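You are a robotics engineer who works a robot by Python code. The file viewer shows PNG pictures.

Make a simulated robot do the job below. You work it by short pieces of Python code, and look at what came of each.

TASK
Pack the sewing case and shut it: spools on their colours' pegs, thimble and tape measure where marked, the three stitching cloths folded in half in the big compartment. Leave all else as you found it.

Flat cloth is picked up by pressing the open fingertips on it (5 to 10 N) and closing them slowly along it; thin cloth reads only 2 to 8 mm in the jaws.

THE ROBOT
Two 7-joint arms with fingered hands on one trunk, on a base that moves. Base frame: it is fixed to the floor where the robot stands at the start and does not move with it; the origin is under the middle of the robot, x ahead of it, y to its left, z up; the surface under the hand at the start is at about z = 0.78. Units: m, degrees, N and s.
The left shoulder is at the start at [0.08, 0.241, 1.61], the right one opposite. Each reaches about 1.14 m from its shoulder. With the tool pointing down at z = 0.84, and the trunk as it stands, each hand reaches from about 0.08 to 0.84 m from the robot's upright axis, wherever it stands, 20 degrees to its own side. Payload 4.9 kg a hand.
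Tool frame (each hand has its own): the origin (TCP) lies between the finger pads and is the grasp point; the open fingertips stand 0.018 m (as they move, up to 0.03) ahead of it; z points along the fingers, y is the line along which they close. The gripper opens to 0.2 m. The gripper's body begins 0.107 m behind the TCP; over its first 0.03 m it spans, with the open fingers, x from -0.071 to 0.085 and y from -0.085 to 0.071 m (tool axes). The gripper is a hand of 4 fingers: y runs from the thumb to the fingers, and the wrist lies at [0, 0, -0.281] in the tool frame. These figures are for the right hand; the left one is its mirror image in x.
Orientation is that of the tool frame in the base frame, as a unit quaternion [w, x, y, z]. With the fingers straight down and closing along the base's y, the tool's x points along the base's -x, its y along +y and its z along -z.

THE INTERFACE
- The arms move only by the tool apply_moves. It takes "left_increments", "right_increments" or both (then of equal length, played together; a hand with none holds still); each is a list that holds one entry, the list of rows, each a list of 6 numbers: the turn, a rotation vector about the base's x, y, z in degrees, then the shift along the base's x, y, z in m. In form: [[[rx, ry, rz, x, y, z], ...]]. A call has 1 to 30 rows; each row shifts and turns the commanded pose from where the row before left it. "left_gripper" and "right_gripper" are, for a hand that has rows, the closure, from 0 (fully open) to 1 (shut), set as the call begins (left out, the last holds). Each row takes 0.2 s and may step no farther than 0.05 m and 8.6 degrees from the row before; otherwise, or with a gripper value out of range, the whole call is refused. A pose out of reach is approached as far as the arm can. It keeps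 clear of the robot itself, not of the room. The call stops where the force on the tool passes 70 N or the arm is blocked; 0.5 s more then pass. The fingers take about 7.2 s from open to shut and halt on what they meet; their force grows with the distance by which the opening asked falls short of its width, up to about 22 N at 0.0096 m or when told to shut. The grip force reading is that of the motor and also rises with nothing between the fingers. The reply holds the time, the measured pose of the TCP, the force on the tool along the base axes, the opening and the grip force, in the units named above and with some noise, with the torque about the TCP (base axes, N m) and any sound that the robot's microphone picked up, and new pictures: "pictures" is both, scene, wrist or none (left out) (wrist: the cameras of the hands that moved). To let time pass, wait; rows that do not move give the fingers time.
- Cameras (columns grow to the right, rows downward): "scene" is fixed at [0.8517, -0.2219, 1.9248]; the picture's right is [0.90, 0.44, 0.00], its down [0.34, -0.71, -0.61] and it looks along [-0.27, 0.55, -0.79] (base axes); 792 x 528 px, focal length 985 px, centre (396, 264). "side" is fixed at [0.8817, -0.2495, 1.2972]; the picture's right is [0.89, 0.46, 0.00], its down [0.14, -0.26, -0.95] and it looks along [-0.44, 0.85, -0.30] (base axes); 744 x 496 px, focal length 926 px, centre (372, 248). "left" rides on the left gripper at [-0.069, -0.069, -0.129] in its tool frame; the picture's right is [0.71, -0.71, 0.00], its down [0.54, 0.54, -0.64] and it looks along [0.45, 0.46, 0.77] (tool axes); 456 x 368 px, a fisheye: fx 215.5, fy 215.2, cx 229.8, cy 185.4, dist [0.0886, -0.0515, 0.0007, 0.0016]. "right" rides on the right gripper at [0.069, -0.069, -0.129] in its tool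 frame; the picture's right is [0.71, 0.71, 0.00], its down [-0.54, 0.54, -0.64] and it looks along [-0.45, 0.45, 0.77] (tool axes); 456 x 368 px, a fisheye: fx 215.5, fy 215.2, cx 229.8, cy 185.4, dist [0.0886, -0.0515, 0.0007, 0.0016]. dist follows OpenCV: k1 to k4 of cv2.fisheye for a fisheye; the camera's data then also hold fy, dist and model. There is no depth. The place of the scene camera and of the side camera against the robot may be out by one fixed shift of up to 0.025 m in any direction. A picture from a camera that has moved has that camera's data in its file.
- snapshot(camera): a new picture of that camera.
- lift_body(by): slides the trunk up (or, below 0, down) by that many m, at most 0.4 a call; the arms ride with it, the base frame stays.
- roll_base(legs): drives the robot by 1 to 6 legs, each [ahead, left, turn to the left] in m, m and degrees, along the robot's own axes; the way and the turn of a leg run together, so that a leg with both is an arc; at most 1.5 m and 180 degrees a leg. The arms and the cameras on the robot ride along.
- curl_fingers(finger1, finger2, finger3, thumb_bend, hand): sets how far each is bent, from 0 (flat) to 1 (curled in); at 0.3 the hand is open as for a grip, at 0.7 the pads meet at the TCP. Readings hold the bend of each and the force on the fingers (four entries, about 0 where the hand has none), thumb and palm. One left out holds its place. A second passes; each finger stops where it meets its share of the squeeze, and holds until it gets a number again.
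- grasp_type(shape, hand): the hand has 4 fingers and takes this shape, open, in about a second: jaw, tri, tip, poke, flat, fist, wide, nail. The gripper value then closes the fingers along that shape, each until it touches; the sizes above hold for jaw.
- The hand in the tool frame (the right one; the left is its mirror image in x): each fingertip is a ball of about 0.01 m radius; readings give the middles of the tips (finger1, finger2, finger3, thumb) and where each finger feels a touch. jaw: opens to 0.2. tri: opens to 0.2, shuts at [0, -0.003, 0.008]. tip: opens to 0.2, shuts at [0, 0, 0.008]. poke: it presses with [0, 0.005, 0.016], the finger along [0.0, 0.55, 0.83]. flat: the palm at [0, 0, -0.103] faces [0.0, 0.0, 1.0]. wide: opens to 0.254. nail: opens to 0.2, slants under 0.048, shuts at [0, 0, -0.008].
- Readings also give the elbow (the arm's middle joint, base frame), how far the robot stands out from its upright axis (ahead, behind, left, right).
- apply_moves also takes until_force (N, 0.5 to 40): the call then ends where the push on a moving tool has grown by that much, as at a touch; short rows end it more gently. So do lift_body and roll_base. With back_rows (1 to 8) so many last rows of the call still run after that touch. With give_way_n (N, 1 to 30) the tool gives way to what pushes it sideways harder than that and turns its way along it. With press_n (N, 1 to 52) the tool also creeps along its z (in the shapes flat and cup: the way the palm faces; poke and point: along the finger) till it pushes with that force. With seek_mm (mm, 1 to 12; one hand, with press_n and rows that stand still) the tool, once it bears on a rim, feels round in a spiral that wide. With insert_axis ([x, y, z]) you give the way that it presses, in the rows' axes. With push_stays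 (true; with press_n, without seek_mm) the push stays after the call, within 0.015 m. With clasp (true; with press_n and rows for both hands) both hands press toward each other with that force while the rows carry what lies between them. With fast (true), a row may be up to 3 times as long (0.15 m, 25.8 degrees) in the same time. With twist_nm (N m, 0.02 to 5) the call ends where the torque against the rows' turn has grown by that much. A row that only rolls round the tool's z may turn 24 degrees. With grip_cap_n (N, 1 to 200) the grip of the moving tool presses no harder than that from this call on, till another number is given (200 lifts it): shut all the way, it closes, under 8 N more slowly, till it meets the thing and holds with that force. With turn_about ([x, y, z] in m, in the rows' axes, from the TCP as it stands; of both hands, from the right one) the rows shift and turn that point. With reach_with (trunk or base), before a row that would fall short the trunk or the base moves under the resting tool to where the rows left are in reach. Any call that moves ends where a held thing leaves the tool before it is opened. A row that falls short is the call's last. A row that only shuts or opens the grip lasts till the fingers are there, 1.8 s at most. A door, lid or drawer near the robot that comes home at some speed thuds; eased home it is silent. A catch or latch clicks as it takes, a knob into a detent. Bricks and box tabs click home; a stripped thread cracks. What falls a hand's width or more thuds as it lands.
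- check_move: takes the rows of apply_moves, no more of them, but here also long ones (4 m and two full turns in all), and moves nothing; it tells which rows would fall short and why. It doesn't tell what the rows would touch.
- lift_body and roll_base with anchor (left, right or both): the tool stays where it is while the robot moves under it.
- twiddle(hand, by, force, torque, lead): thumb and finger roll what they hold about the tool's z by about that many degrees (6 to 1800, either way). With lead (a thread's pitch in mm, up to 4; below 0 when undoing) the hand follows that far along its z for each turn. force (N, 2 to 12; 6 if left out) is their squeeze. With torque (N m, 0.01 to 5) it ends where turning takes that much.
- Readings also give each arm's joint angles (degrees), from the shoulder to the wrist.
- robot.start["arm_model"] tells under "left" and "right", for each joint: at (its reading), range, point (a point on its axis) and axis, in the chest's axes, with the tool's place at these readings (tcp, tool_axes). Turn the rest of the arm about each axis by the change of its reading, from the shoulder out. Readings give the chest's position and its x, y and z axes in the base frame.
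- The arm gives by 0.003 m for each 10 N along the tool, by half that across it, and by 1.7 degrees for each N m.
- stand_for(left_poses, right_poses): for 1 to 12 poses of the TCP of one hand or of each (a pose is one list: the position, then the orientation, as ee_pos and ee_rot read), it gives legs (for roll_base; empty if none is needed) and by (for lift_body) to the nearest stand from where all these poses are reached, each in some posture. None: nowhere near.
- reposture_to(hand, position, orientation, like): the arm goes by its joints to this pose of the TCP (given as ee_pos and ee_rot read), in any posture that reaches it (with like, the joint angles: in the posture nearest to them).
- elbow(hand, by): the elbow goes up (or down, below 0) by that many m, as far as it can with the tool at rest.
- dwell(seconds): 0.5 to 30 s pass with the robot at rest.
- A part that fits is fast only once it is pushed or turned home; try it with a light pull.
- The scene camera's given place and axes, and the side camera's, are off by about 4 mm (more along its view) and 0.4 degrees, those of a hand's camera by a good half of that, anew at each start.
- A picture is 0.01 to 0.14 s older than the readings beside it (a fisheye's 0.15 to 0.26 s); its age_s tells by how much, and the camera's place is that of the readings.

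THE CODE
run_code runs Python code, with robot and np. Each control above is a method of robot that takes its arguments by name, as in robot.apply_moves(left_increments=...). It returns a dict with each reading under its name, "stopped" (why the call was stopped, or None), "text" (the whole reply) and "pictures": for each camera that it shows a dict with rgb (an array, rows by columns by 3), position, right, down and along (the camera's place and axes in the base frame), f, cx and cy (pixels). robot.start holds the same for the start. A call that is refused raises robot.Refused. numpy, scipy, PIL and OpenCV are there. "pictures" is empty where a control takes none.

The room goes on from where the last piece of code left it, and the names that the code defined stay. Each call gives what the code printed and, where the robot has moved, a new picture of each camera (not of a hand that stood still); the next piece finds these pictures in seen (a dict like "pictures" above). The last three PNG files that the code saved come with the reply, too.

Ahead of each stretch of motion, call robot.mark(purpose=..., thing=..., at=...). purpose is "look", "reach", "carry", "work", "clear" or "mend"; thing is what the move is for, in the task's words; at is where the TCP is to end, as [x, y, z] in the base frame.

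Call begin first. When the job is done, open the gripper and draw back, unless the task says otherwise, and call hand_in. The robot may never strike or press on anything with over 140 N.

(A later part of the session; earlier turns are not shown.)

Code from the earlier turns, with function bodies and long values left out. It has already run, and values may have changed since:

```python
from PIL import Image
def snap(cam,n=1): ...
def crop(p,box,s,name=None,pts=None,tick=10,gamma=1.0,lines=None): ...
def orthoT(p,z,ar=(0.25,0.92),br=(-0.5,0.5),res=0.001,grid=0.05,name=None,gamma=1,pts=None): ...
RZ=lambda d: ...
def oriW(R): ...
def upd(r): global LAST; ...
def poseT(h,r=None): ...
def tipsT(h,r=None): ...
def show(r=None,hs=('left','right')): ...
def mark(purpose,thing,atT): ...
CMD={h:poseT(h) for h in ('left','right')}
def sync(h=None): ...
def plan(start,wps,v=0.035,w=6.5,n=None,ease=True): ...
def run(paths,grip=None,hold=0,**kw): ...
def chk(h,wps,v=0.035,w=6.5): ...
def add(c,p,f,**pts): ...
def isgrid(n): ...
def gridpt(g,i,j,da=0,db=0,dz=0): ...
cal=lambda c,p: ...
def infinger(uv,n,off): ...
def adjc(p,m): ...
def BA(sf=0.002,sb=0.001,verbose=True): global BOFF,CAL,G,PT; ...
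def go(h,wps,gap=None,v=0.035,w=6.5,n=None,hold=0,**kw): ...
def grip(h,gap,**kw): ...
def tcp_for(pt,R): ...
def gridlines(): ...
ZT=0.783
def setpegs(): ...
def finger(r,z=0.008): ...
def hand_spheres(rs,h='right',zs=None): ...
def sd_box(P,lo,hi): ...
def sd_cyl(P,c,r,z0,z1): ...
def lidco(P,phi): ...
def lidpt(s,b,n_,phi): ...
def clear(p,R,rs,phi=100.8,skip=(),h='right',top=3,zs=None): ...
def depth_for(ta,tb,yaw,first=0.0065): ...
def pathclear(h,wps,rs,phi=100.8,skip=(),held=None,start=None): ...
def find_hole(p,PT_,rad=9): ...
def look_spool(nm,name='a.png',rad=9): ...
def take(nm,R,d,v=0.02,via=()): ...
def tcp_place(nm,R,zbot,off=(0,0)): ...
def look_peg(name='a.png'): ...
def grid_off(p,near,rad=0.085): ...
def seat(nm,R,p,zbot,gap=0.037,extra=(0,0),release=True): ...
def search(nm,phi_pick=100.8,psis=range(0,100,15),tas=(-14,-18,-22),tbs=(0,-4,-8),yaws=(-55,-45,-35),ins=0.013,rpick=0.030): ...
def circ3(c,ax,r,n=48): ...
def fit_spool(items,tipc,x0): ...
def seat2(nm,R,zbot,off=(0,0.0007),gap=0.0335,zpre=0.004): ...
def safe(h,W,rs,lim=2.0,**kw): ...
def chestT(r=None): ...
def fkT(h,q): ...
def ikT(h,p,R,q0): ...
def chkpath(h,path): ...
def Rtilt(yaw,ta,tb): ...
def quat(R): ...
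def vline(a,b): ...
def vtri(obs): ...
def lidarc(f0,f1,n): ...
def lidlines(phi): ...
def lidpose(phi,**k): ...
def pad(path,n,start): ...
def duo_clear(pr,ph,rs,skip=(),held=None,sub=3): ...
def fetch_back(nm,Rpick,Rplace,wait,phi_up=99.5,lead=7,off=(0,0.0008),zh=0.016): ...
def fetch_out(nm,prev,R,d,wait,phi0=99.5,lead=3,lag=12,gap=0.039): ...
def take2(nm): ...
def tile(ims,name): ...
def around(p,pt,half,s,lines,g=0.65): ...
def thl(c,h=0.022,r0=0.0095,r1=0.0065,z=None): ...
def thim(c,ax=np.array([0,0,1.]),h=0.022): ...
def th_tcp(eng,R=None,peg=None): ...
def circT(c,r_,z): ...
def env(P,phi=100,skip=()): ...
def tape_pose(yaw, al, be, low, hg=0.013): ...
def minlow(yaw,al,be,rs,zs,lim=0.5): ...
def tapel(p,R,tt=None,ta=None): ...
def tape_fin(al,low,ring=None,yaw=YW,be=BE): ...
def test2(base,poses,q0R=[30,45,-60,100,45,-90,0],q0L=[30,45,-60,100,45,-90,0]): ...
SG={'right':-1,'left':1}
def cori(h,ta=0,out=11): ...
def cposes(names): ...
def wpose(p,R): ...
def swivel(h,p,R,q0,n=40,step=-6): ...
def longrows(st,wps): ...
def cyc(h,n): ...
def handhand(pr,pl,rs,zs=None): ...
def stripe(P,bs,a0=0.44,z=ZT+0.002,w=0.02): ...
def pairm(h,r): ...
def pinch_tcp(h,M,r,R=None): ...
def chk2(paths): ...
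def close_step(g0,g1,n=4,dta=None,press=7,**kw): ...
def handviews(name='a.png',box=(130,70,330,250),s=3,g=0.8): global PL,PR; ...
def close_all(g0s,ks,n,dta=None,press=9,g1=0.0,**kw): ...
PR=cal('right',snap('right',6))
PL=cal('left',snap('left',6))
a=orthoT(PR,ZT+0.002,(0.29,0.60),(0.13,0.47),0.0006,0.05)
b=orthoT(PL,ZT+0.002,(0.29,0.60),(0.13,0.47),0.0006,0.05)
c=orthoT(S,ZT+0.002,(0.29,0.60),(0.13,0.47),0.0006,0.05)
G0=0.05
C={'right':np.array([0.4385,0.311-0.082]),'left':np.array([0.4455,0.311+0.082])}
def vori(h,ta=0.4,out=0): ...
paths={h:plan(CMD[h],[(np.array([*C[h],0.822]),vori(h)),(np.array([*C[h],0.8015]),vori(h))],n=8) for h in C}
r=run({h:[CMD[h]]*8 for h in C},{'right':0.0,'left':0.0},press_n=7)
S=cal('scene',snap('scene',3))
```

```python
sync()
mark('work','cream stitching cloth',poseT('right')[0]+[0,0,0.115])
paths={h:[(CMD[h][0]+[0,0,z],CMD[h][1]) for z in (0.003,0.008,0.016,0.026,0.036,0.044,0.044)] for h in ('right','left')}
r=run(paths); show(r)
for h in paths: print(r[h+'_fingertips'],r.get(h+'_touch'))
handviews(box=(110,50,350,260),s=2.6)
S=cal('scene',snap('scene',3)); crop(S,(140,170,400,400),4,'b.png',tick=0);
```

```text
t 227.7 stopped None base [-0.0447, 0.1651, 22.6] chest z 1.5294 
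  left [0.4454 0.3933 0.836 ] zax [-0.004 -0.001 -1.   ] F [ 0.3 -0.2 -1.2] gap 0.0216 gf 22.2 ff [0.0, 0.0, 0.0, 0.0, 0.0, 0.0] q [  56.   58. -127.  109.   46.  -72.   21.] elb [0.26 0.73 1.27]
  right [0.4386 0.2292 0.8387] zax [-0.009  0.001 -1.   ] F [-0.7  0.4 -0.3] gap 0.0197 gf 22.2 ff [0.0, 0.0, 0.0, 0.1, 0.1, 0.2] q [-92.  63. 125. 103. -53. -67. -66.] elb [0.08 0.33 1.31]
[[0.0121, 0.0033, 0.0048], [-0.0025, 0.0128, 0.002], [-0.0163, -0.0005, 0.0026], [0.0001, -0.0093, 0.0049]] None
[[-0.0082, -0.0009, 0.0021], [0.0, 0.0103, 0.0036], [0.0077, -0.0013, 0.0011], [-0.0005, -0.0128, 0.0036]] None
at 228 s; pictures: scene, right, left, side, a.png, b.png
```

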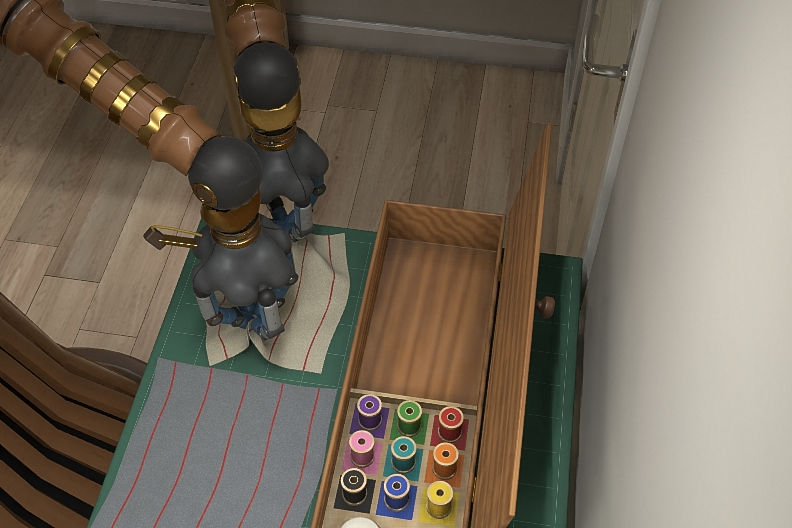

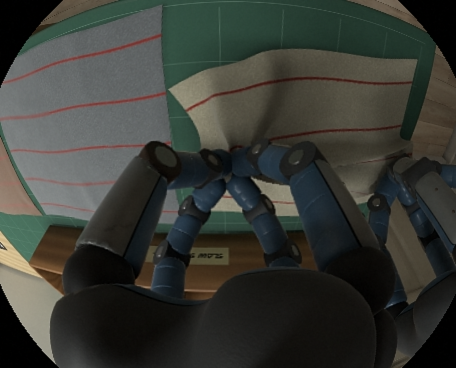

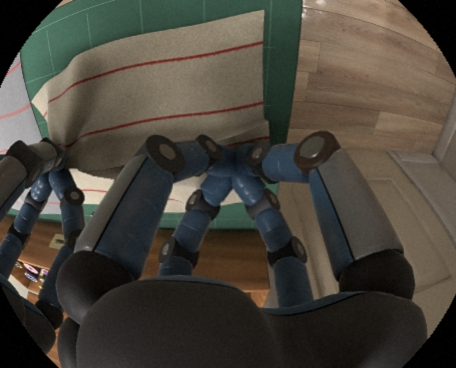

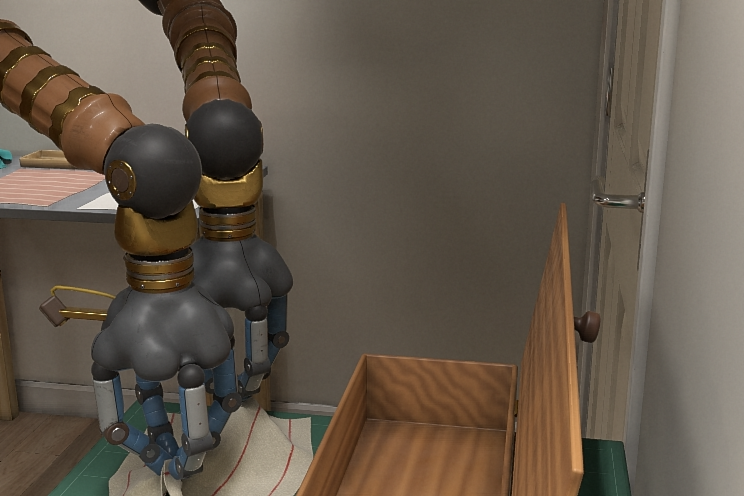

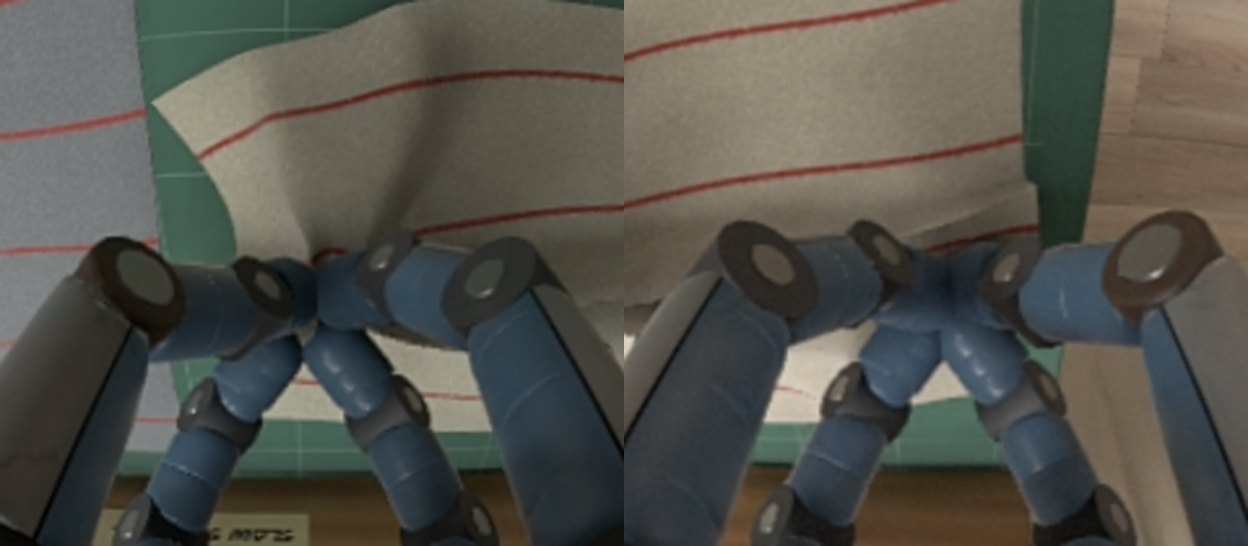

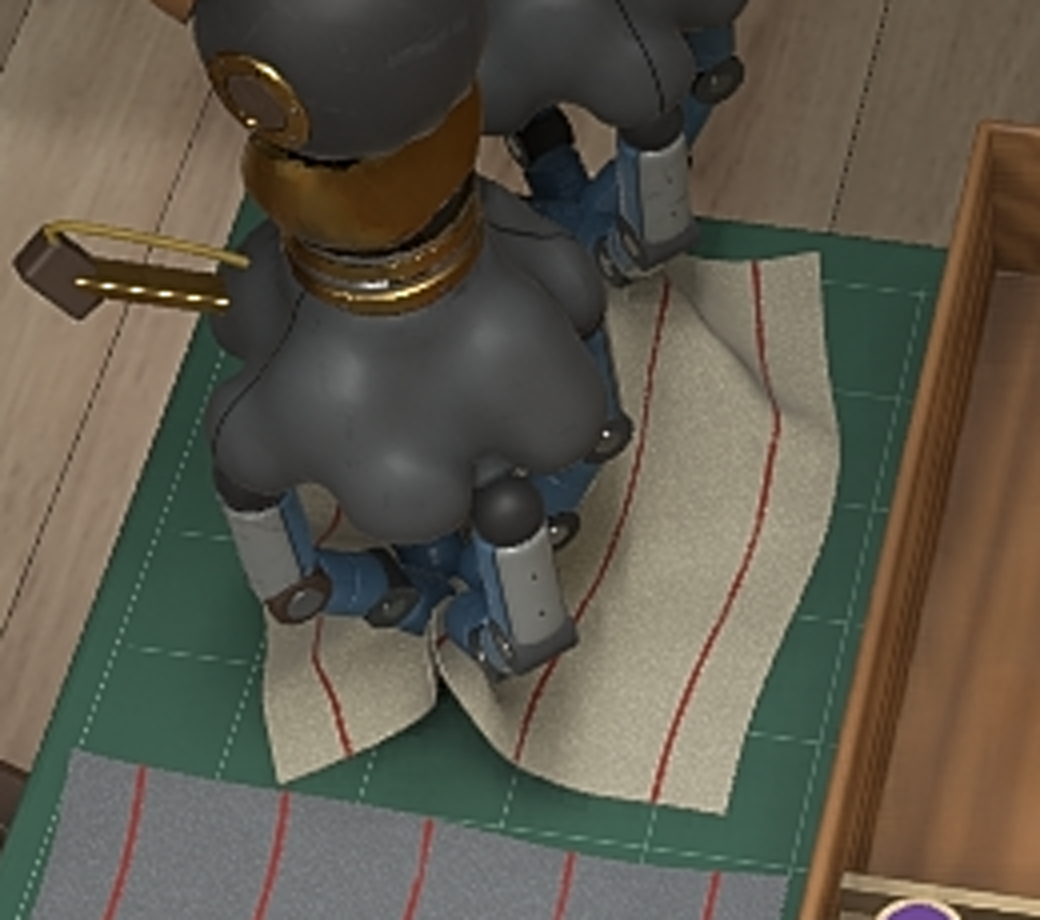

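```python
sync()
mark('mend','cream stitching cloth',poseT('right')[0]+[0.004,-0.004,-0.035])
dl={'right':np.array([0.004,-0.004,0]),'left':np.array([0.008,0.004,0])}
paths={h:plan(CMD[h],[(np.array([*(CMD[h][0]+dl[h])[:2],0.8035]),CMD[h][1])],n=4) for h in dl}
r=run(paths)
r=run({h:[CMD[h]]*5+[(CMD[h][0]+[0,0,z],CMD[h][1]) for z in (0.008,0.022,0.035,0.04,0.04)] for h in dl},{'right':0.045,'left':0.045}); show(r)
PR=cal('right',snap('right',3)); PL=cal('left',snap('left',3)); S=cal('scene',snap('scene',3))
a=orthoT(PR,ZT+0.002,(0.29,0.60),(0.13,0.47),0.0006,0.05); b=orthoT(PL,ZT+0.002,(0.29,0.60),(0.13,0.47),0.0006,0.05)
Image.fromarray(np.hstack([a,b])).save('a.png'); crop(S,(140,170,400,400),4,'b.png',tick=0);
```

```text
t 232.5 stopped None base [-0.0447, 0.1651, 22.6] chest z 1.5309 
  left [0.4536 0.3975 0.8432] zax [-0.004 -0.001 -1.   ] F [-0.5 -0.  -2.1] gap 0.0456 gf 0.0 ff [0.0, 0.0, 0.0, 0.1, 0.0, 0.1] q [  56.   59. -126.  109.   47.  -72.   20.] elb [0.26 0.73 1.28]
  right [0.4429 0.225  0.8436] zax [-0.009  0.001 -1.   ] F [-2.4 -0.1 -0.3] gap 0.0449 gf 0.1 ff [0.0, 0.0, 0.0, 0.0, 0.1, 0.0] q [-92.  63. 124. 103. -53. -68. -67.] elb [0.09 0.33 1.31]
at 232 s; pictures: scene, right, left, side, a.png, b.png
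```

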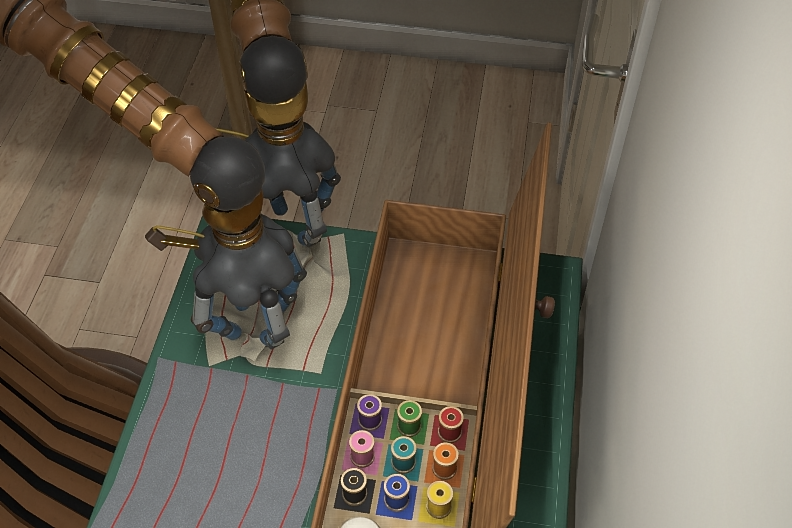

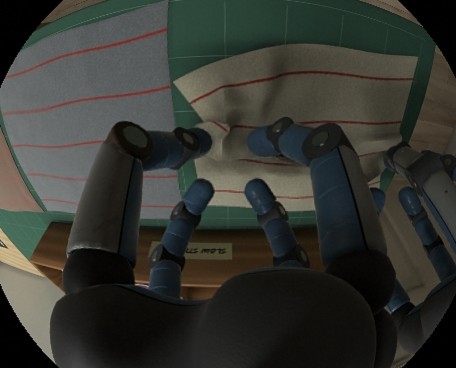

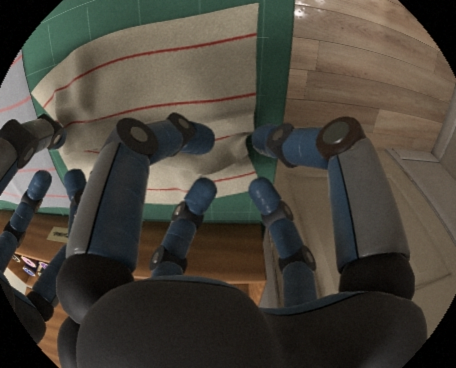

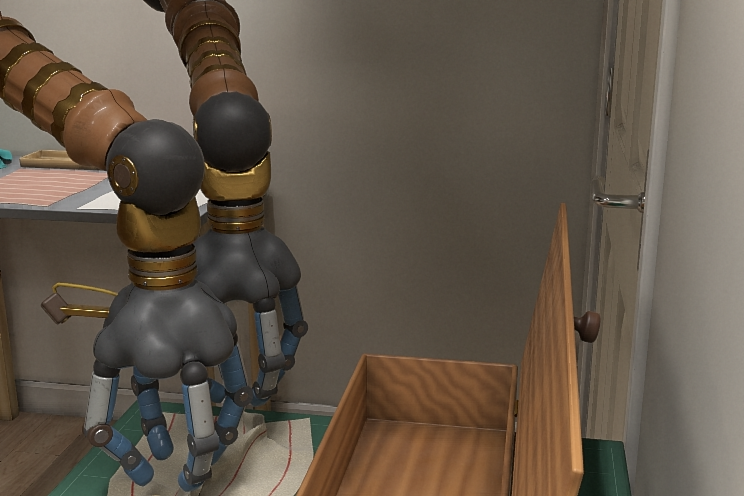

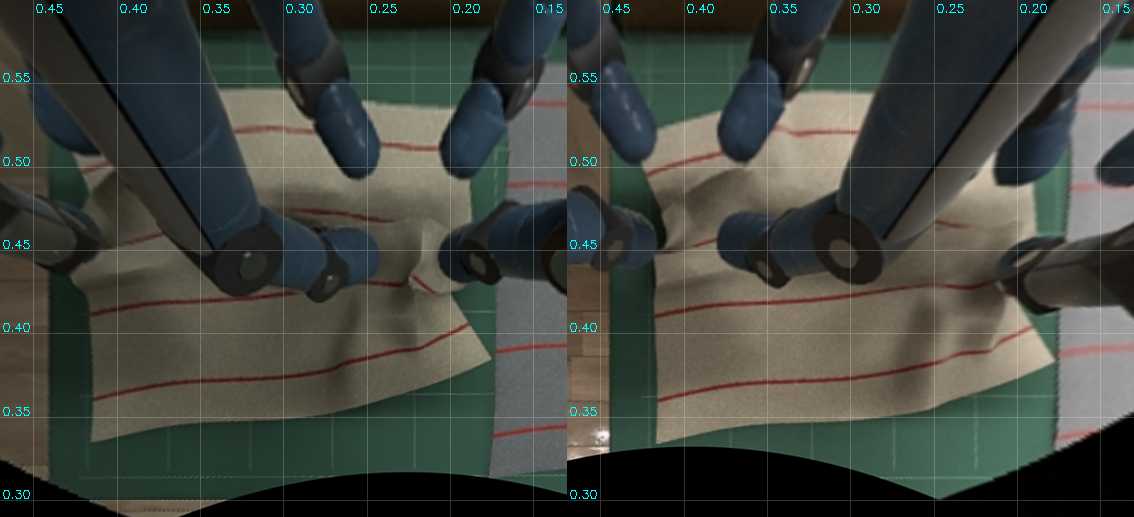

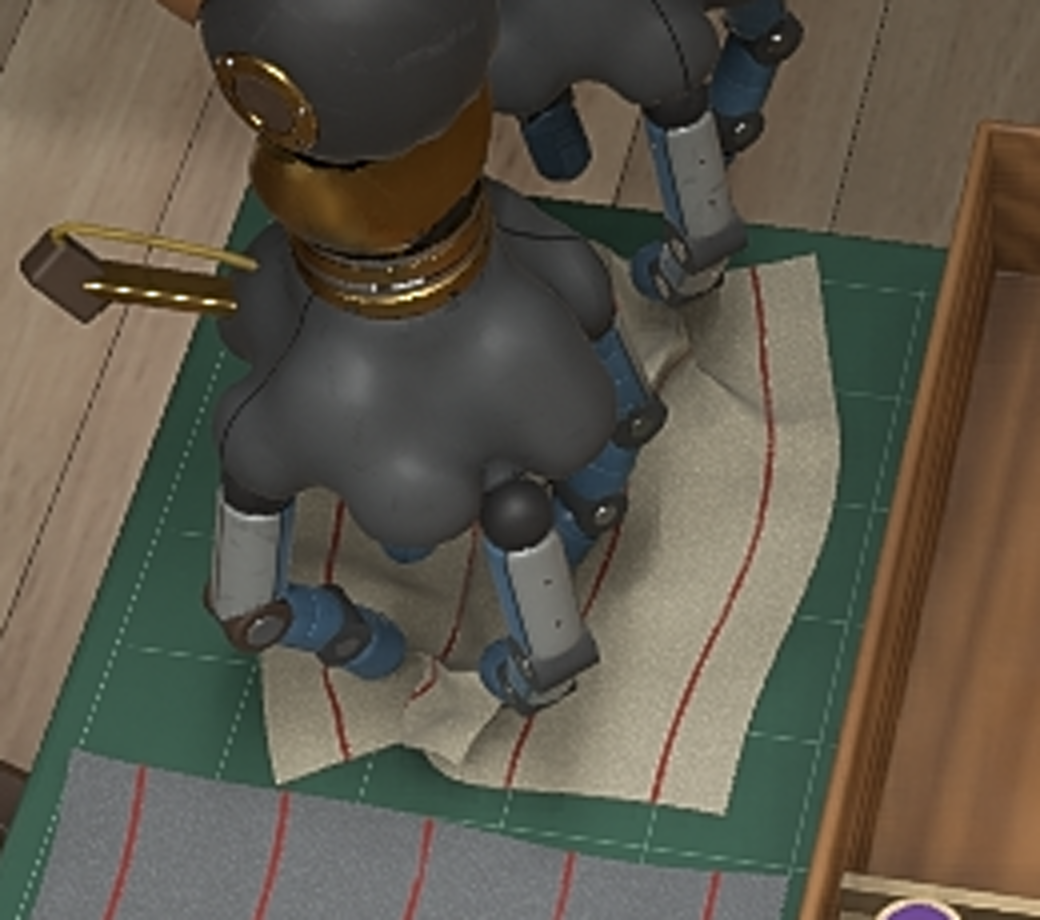

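```python
C={'right':np.array([0.392,0.214]),'left':np.array([0.366,0.387])}
def fold_wps(h,c,half=0.085):
    s=SG[h]; b=0.284+s*half; bm=(c[1]+b)/2
    return [([c[0]+0.02,c[1],0.86],cori(h,-3,0)),([0.45,bm,0.97],cori(h,-12,2)),([0.52,b,1.085],cori(h,-22,2)),([0.60,b,1.12],cori(h,-25,2)),([0.70,b,1.115],cori(h,-25,2)),([0.722,b,1.06],cori(h,-24,2)),([0.722,b,1.02],cori(h,-22,2)),([0.60,b,0.90],cori(h,-5,0)),([0.65,b,0.88],cori(h,-5,0)),([0.70,b,0.822],cori(h,-10,-1))]
sync()
WW={h:[([*C[h],0.80],vori(h))]+fold_wps(h,C[h]) for h in C}
r=robot.check_move(**{h+'_increments':[longrows(CMD[h],WW[h])] for h in C}); print(r['text'])
for p,R in WW['right']: print(np.round(p,3),clear(p,R,0.014,100,top=2))
for p,R in WW['left']: print(np.round(p,3),clear(p,R,0.014,100,h='left',top=2))
```

```text
every row is in reach
left fingertips at the last pose, as now bent (base frame): [[0.551, 0.527, 0.81], [0.594, 0.539, 0.818], [0.58, 0.583, 0.818], [0.538, 0.57, 0.81]]
right fingertips at the last pose, as now bent (base frame): [[0.587, 0.407, 0.81], [0.63, 0.42, 0.818], [0.643, 0.376, 0.818], [0.6, 0.364, 0.81]]
[0.392 0.214 0.8  ] [(-1.6, 'table', 1, 0.008), (133.4, 'front', 4, -0.123)]
[0.412 0.214 0.86 ] [(58.0, 'table', 0, 0.008), (129.4, 'front', 1, -0.046)]
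[0.45  0.206 0.97 ] [(146.2, 'front', 2, 0.008), (166.3, 'table', 3, 0.008)]
[0.52  0.199 1.085] [(207.4, 'front', 3, 0.008), (232.4, 'peg purple', 2, 0.008)]
[0.6   0.199 1.12 ] [(179.6, 'lid', 2, 0.008), (189.7, 'knob', 2, 0.008)]
[0.7   0.199 1.115] [(87.8, 'lid', 2, 0.008), (99.8, 'knob', 2, 0.008)]
[0.722 0.199 1.06 ] [(46.5, 'lid', 2, 0.003), (55.1, 'knob', 2, 0.008)]
[0.722 0.199 1.02 ] [(37.1, 'lid', 2, -0.011), (45.6, 'knob', 2, -0.011)]
[0.6   0.199 0.9  ] [(13.1, 'front', 0, 0.008), (58.4, 'div', 3, 0.008)]
[0.65  0.199 0.88 ] [(29.4, 'front', 0, -0.011), (45.1, 'div', 3, 0.008)]
[0.7   0.199 0.822] [(9.8, 'back', 1, -0.046), (11.7, 'floor', 0, 0.008)]
[0.366 0.387 0.8  ] [(-1.6, 'table', 1, 0.008), (157.9, 'front', 4, -0.123)]
[0.386 0.387 0.86 ] [(58.0, 'table', 0, 0.008), (154.5, 'front', 1, -0.046)]
[0.45  0.378 0.97 ] [(146.2, 'front', 2, 0.008), (151.6, 'lwall', 2, 0.008)]
[0.52  0.369 1.085] [(207.4, 'front', 3, 0.008), (213.1, 'lwall', 3, 0.008)]
[0.6   0.369 1.12 ] [(179.6, 'lid', 2, 0.008), (230.2, 'front', 3, 0.008)]
[0.7   0.369 1.115] [(87.8, 'lid', 2, 0.008), (164.4, 'wall', 2, -0.046)]
[0.722 0.369 1.06 ] [(46.5, 'lid', 2, 0.003), (141.4, 'wall', 2, -0.046)]
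[0.722 0.369 1.02 ] [(37.1, 'lid', 2, -0.011), (135.1, 'back', 3, 0.008)]
[0.6   0.369 0.9  ] [(13.1, 'front', 0, 0.008), (43.9, 'lwall', 3, -0.001)]
[0.65  0.369 0.88 ] [(29.4, 'front', 0, -0.011), (31.0, 'lwall', 3, -0.011)]
[0.7   0.369 0.822] [(8.9, 'lwall', 3, -0.046), (9.8, 'back', 1, -0.046)]
at 232 s; pictures: scene, side
```

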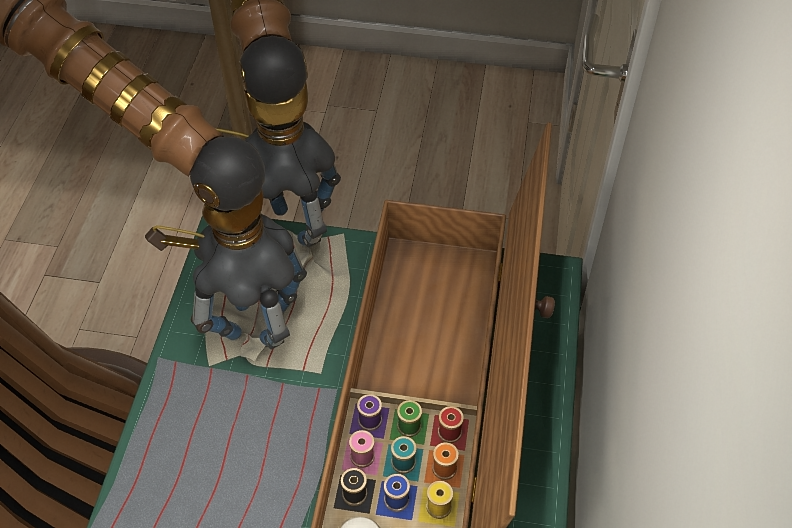

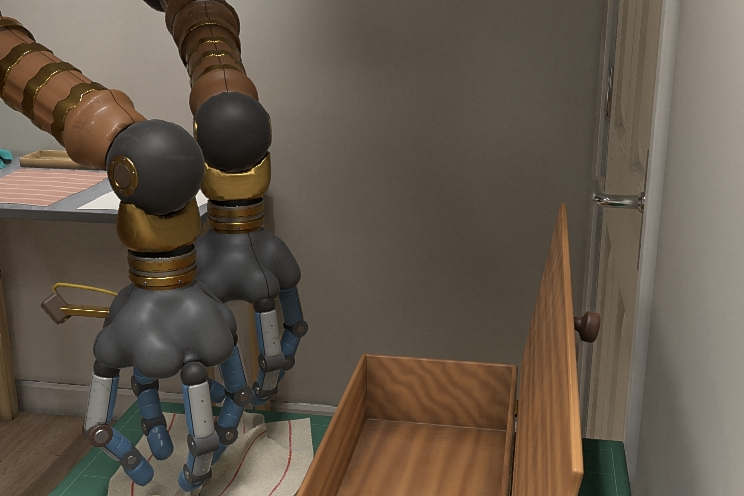

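```python
def pinch(C,yawoff=None,G0=0.05,via=None,n=None,press=7):
    sync(); paths={}
    for h in C:
        R=RZ((yawoff or {}).get(h,0))*vori(h,0.2)
        paths[h]=(via[h] if via else [])+[(np.array([*C[h],0.825]),R),(np.array([*C[h],0.8012]),R)]
    n=n or max(len(plan(CMD[h],paths[h])) for h in C)
    paths={h:plan(CMD[h],paths[h],n=n) for h in C}
    hh=handhand(paths['right'],paths['left'],[G0/2+0.01]*4); ck=chk2(paths); print(n,hh,ck); assert hh>8 and ck.startswith('every')
    r=run(paths,{h:G0 for h in C}); 
    if r['stopped']: show(r); return r
    r=run({h:[CMD[h]]*4 for h in C},press_n=press); show(r)
    for h in C: print(np.round(tipsT(h),4).tolist())
    return r
def shut(hs=('right','left'),press=7,n=6):
    sync(); r=run({h:[CMD[h]]*n for h in hs},{h:0.0 for h in hs},press_n=press); show(r)
    for h in hs: print(r[h+'_fingertips'])
    return r
mark('reach','cream stitching cloth',[*C['right'],0.80])
r=pinch(C,{'right':12,'left':5},n=6)
handviews(box=(130,70,330,250),s=3)
if not r['stopped']:
    r=shut(); handviews('b.png',box=(130,70,330,250),s=3)
```

```text
6 35.9 every row is in reach
t 236.1 stopped None base [-0.0447, 0.1651, 22.6] chest z 1.5302 
  left [0.3664 0.3879 0.7999] zax [-0.006  0.    -1.   ] F [-2.5  0.2  8.6] gap 0.0502 gf 0.0 ff [0.0, 0.0, 0.1, 0.0, 0.1, 0.1] q [  62.   55. -137.  113.   37.  -71.   29.] elb [0.21 0.73 1.25]
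  right [0.3922 0.2139 0.7999] zax [ 0.  0. -1.] F [-2.  -0.5  6.3] gap 0.0506 gf 0.0 ff [0.0, 0.0, 0.0, 0.0, 0.0, 0.1] q [-99.  59. 130. 104. -46. -66. -77.] elb [0.04 0.31 1.28]
[[0.3623, 0.2332, 0.7921], [0.4106, 0.2428, 0.7927], [0.4201, 0.195, 0.7927], [0.3733, 0.1847, 0.7914]]
[[0.3431, 0.3609, 0.7919], [0.3916, 0.3657, 0.7922], [0.3898, 0.4141, 0.7921], [0.3401, 0.41, 0.7922]]
t 238.4 stopped stopped in row 1 (left hand): the held thing left the tool; the commanded pose is now the measured one base [-0.0447, 0.165, 22.6] chest z 1.5302 
  left [0.3662 0.3875 0.7989] zax [-0.006 -0.002 -1.   ] F [-0.7  0.1  5.1] gap 0.0124 gf 0.0 ff [0.0, 0.0, 0.0, 0.0, 0.1, 0.1] q [  62.   55. -137.  112.   37.  -71.   29.] elb [0.21 0.73 1.25]
  right [0.3942 0.2129 0.8017] zax [ 0.003 -0.003 -1.   ] F [-1.5 -0.9  0. ] gap 0.0042 gf 2.4 ff [0.0, 0.1, 0.0, 0.0, 0.0, 0.0] q [-100.   59.  130.  104.  -46.  -66.  -77.] elb [0.04 0.31 1.28]
[[0.0278, -0.0002, 0.0069], [0.0006, 0.0166, 0.0072], [-0.0129, 0.0014, 0.0091], [-0.0002, -0.0039, 0.0086]]
[[-0.0173, -0.0001, 0.0061], [0.0002, 0.0178, 0.0072], [0.0209, -0.0007, 0.0064], [0.0001, -0.0077, 0.0064]]
at 240 s; pictures: scene, right, left, side, a.png, b.png
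```

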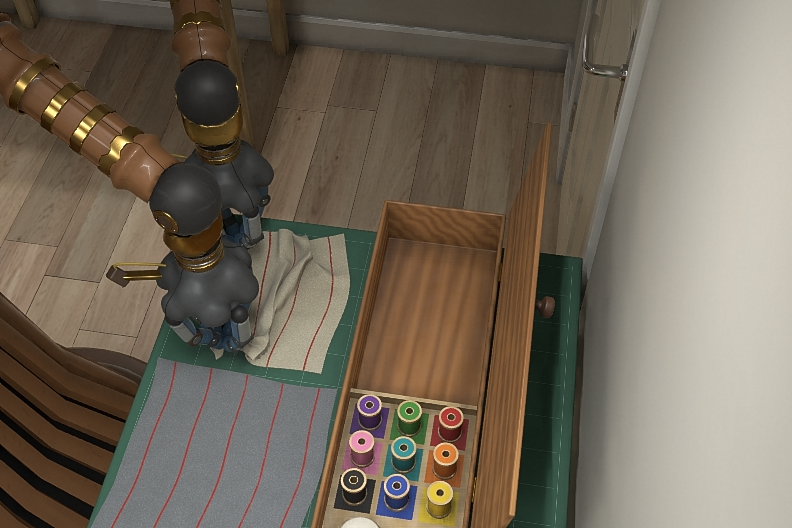

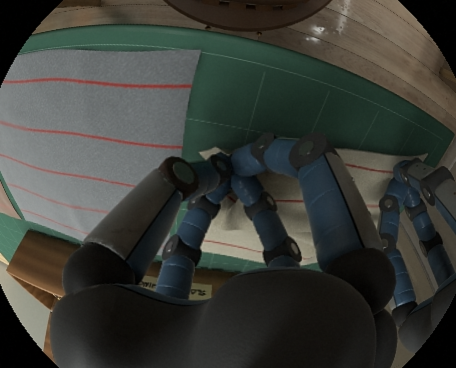

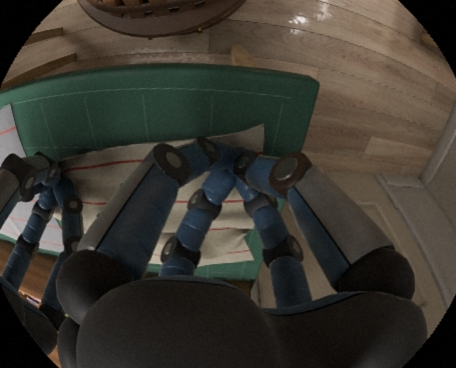

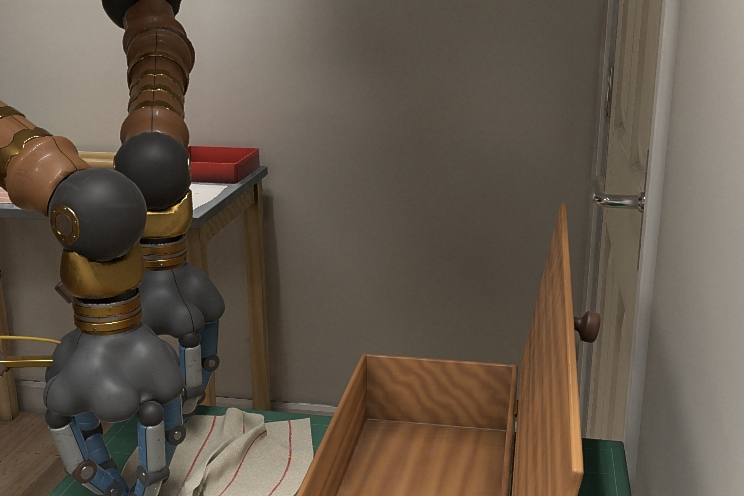

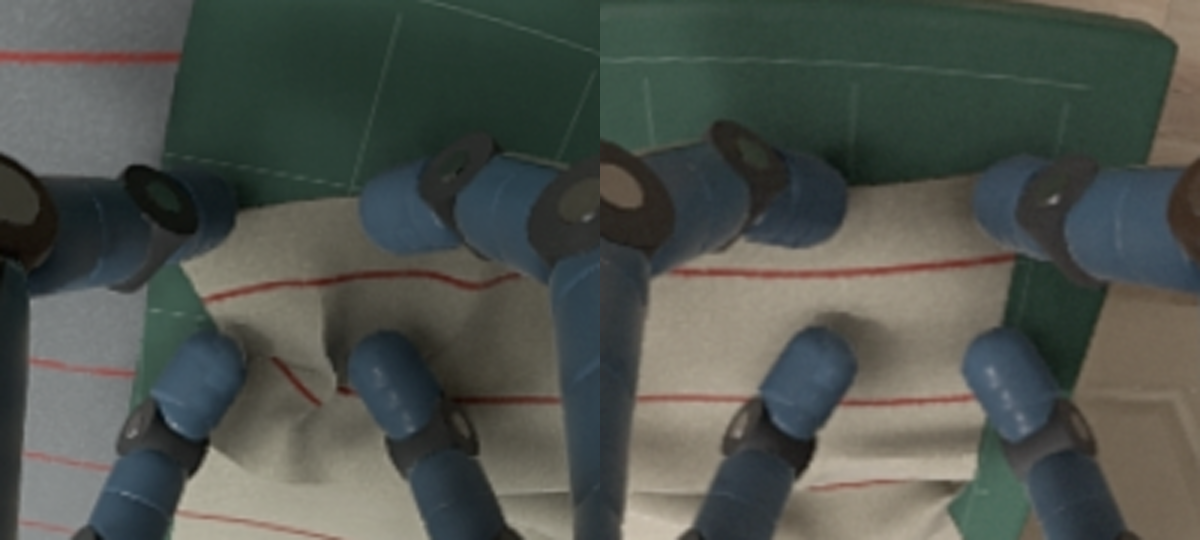

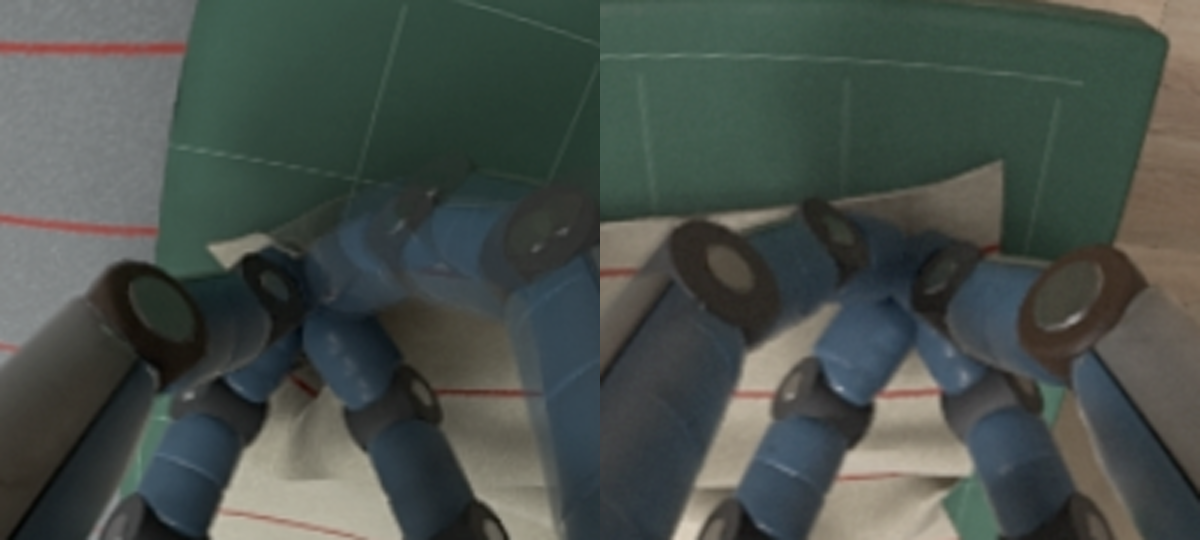

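```python
r=upd(robot.dwell(seconds=0.5)); show(r)
for h in C: print(r[h+'_fingertips'],r[h+'_bend'])
handviews(box=(160,100,310,230),s=4)
S=cal('scene',snap('scene',3)); crop(S,(140,170,400,400),4,'b.png',tick=0);
```

```text
t 240.5 stopped None base [-0.0447, 0.1651, 22.6] chest z 1.5302 
  left [0.3669 0.39   0.8007] zax [-0.004  0.005 -1.   ] F [-0.2  3.9 10.4] gap 0.0 gf 21.7 ff [0.1, 0.0, 0.1, 0.0, 0.0, 0.0] q [  62.   55. -137.  113.   36.  -71.   30.] elb [0.21 0.73 1.25]
  right [0.3941 0.2132 0.8017] zax [ 0.005 -0.003 -1.   ] F [-1.8 -0.3 -0.2] gap 0.0036 gf 22.1 ff [0.1, 0.0, 0.0, 0.1, 0.0, 0.0] q [-99.  59. 130. 104. -46. -66. -77.] elb [0.04 0.31 1.28]
[[0.0152, -0.0005, 0.0004], [0.0005, 0.0136, 0.0058], [-0.0121, 0.0025, 0.0083], [0.0001, -0.0042, 0.0082]] [0.71, 0.69, 0.69, 0.7]
[[-0.0109, 0.0019, 0.0092], [0.001, 0.0096, 0.0041], [0.0118, -0.0001, 0.009], [-0.0004, -0.0051, 0.0082]] [0.69, 0.71, 0.69, 0.7]
at 240 s; pictures: scene, side, a.png, b.png
```

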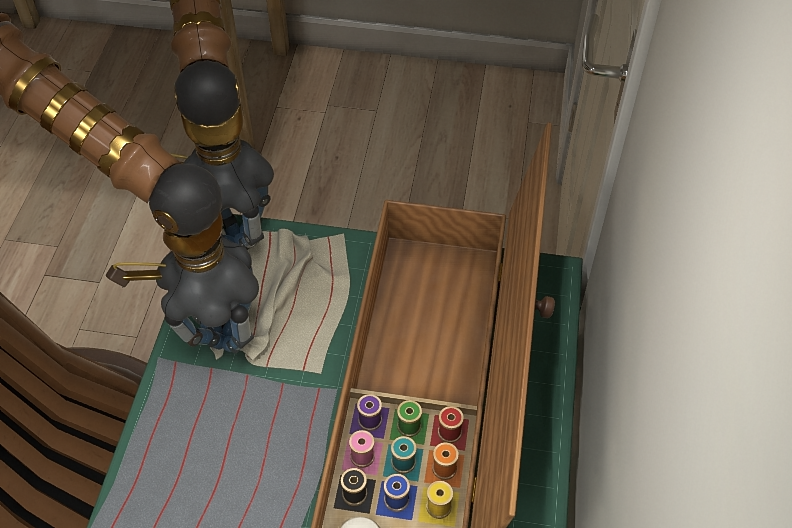

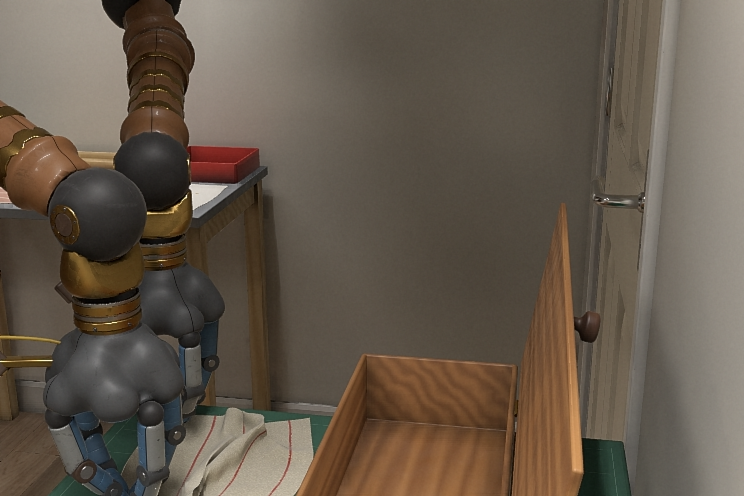

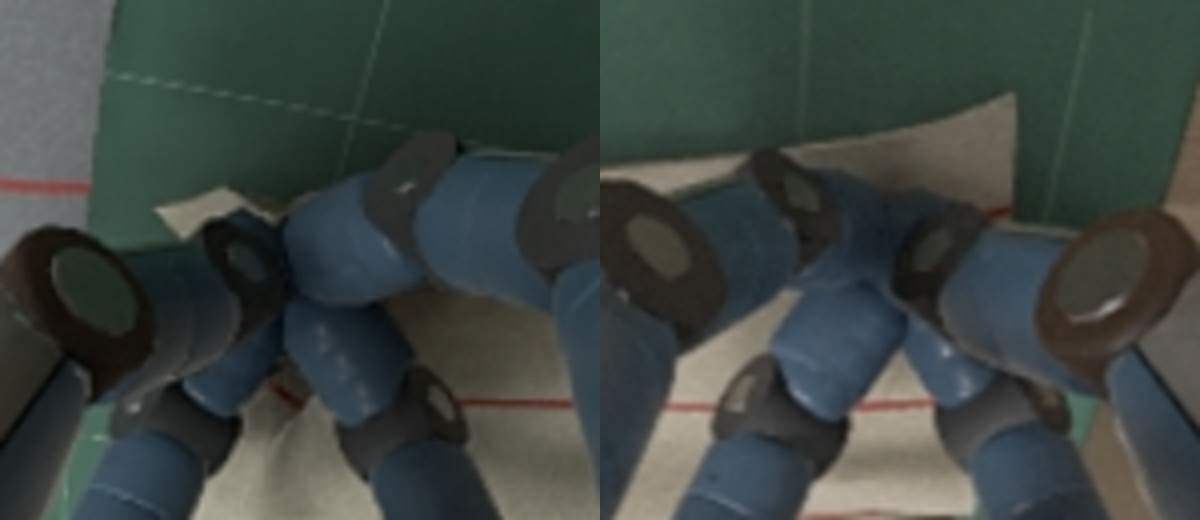

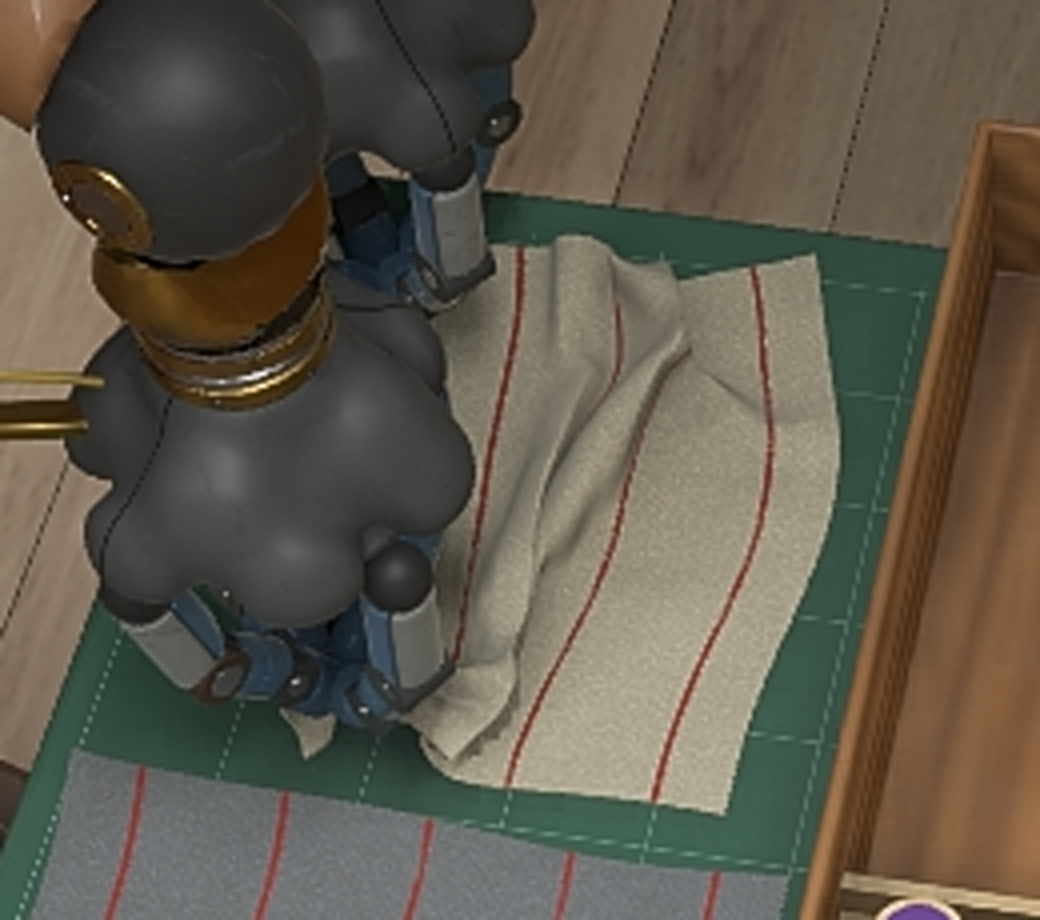

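```python
sync(); h='left'
PL=cal('left',snap('left',3)); orthoT(PL,ZT+0.002,(0.29,0.45),(0.30,0.47),0.0003,0.02,name='c.png')
p0,R0=CMD[h]; Rl=RZ(5)*vori(h,0.2); c=np.array([0.369,0.381])
mark('mend','cream stitching cloth',[*c,0.80])
r=run({h:[(p0+[0,0,0.005],R0),(p0+[0,0,0.012],R0)]})
r=run({h:plan(CMD[h],[(np.array([*c,0.812]),Rl),(np.array([*c,0.8012]),Rl)],n=6)},{h:0.052},hold=1); show(r,(h,))
r=run({h:[CMD[h]]*4},press_n=8); show(r,(h,)); print(np.round(tipsT(h),4).tolist())
handviews(box=(150,90,310,240),s=4)
```

```text
t 243.9 stopped None base [-0.0447, 0.1651, 22.6] chest z 1.5302 
  left [0.3685 0.3785 0.7978] zax [-0.008 -0.    -1.   ] F [ 0.5 -0.5  2.9] gap 0.0496 gf 0.1 ff [0.0, 0.0, 0.1, 0.0, 0.1, 0.1] q [  61.   54. -136.  112.   37.  -72.   30.] elb [0.22 0.72 1.24]
t 245.3 stopped None base [-0.0447, 0.1651, 22.6] chest z 1.5303 
  left [0.3688 0.3774 0.7999] zax [-0.008 -0.    -1.   ] F [ 0.3 -1.8  9.1] gap 0.0525 gf 0.0 ff [0.1, 0.0, 0.0, 0.0, 0.1, 0.1] q [  61.   54. -136.  112.   37.  -72.   30.] elb [0.22 0.73 1.24]
[[0.3459, 0.3503, 0.7915], [0.3953, 0.355, 0.7914], [0.3921, 0.4049, 0.7917], [0.3397, 0.4011, 0.7926]]
at 245 s; pictures: scene, left, side, c.png, a.png
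```

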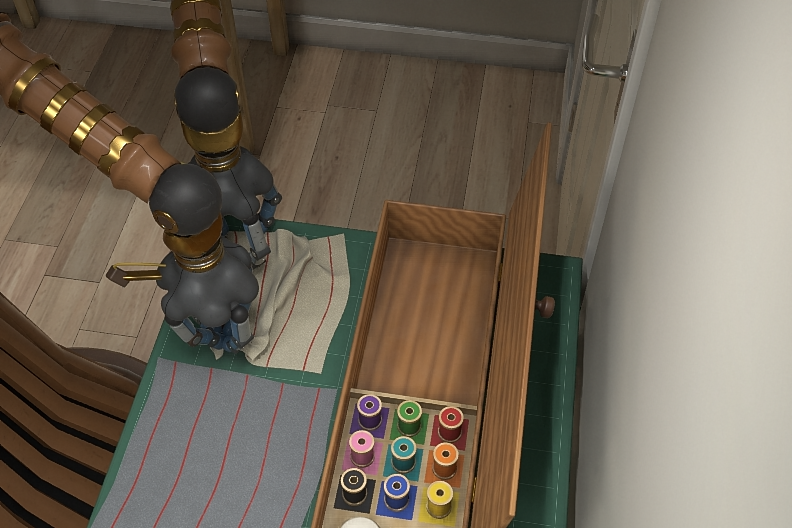

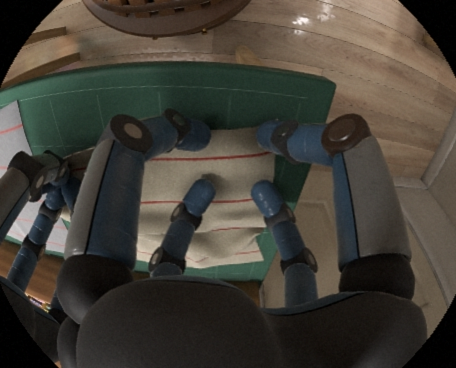

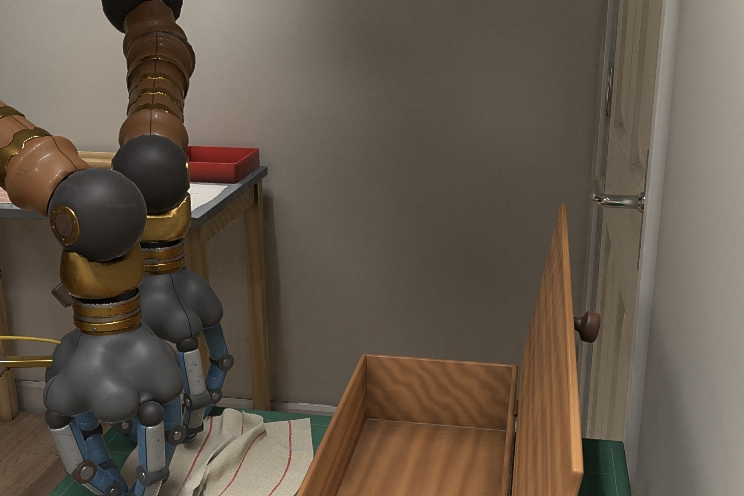

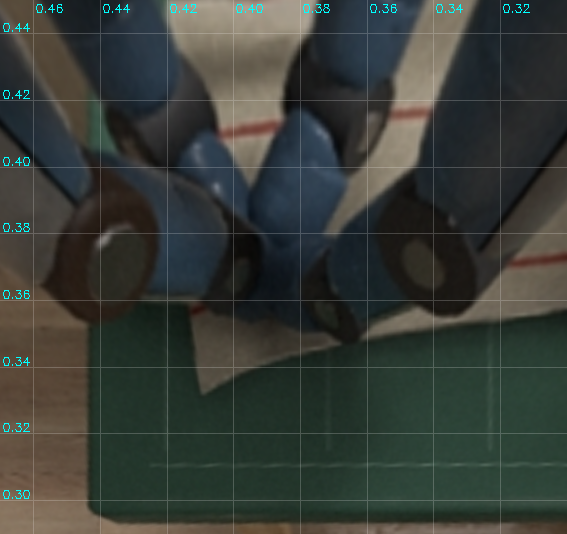

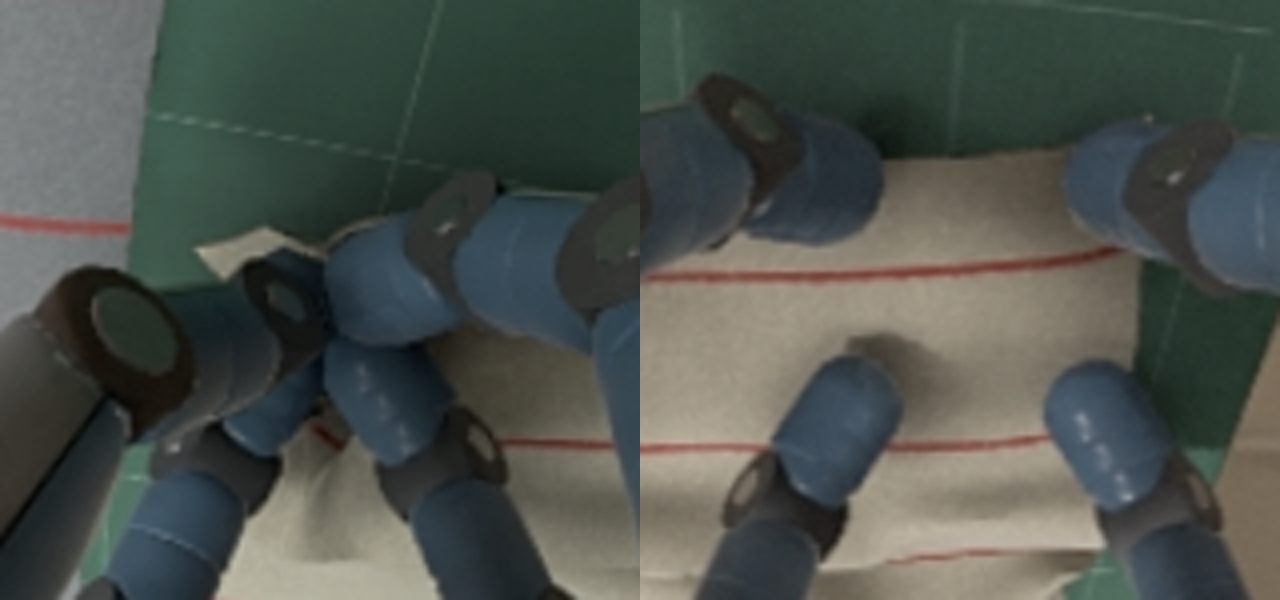

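```python
sync(); mark('work','cream stitching cloth',CMD[h][0])
r=run({h:[CMD[h]]*6},{h:0.0},press_n=8,grip_cap_n=6); show(r,(h,)); print(r[h+'_fingertips'],r[h+'_bend'])
handviews(box=(150,90,310,240),s=4)
S=cal('scene',snap('scene',3)); crop(S,(140,170,400,400),4,'b.png',tick=0);
```

```text
t 248.5 stopped None base [-0.0447, 0.1651, 22.6] chest z 1.5302 
  left [0.3676 0.3789 0.7972] zax [-0.012  0.007 -1.   ] F [-2.6  3.7  7.8] gap 0.033 gf 6.6 ff [0.0, 0.0, 0.1, 0.0, 0.0, 0.1] q [  61.   54. -136.  112.   37.  -72.   30.] elb [0.22 0.72 1.24]
[[-0.0132, -0.0002, 0.0041], [0.0001, 0.0201, 0.004], [0.0161, 0.0003, 0.0028], [0.0002, -0.0243, 0.0061]] [0.7, 0.67, 0.69, 0.63]
at 249 s; pictures: scene, left, side, a.png, b.png
```

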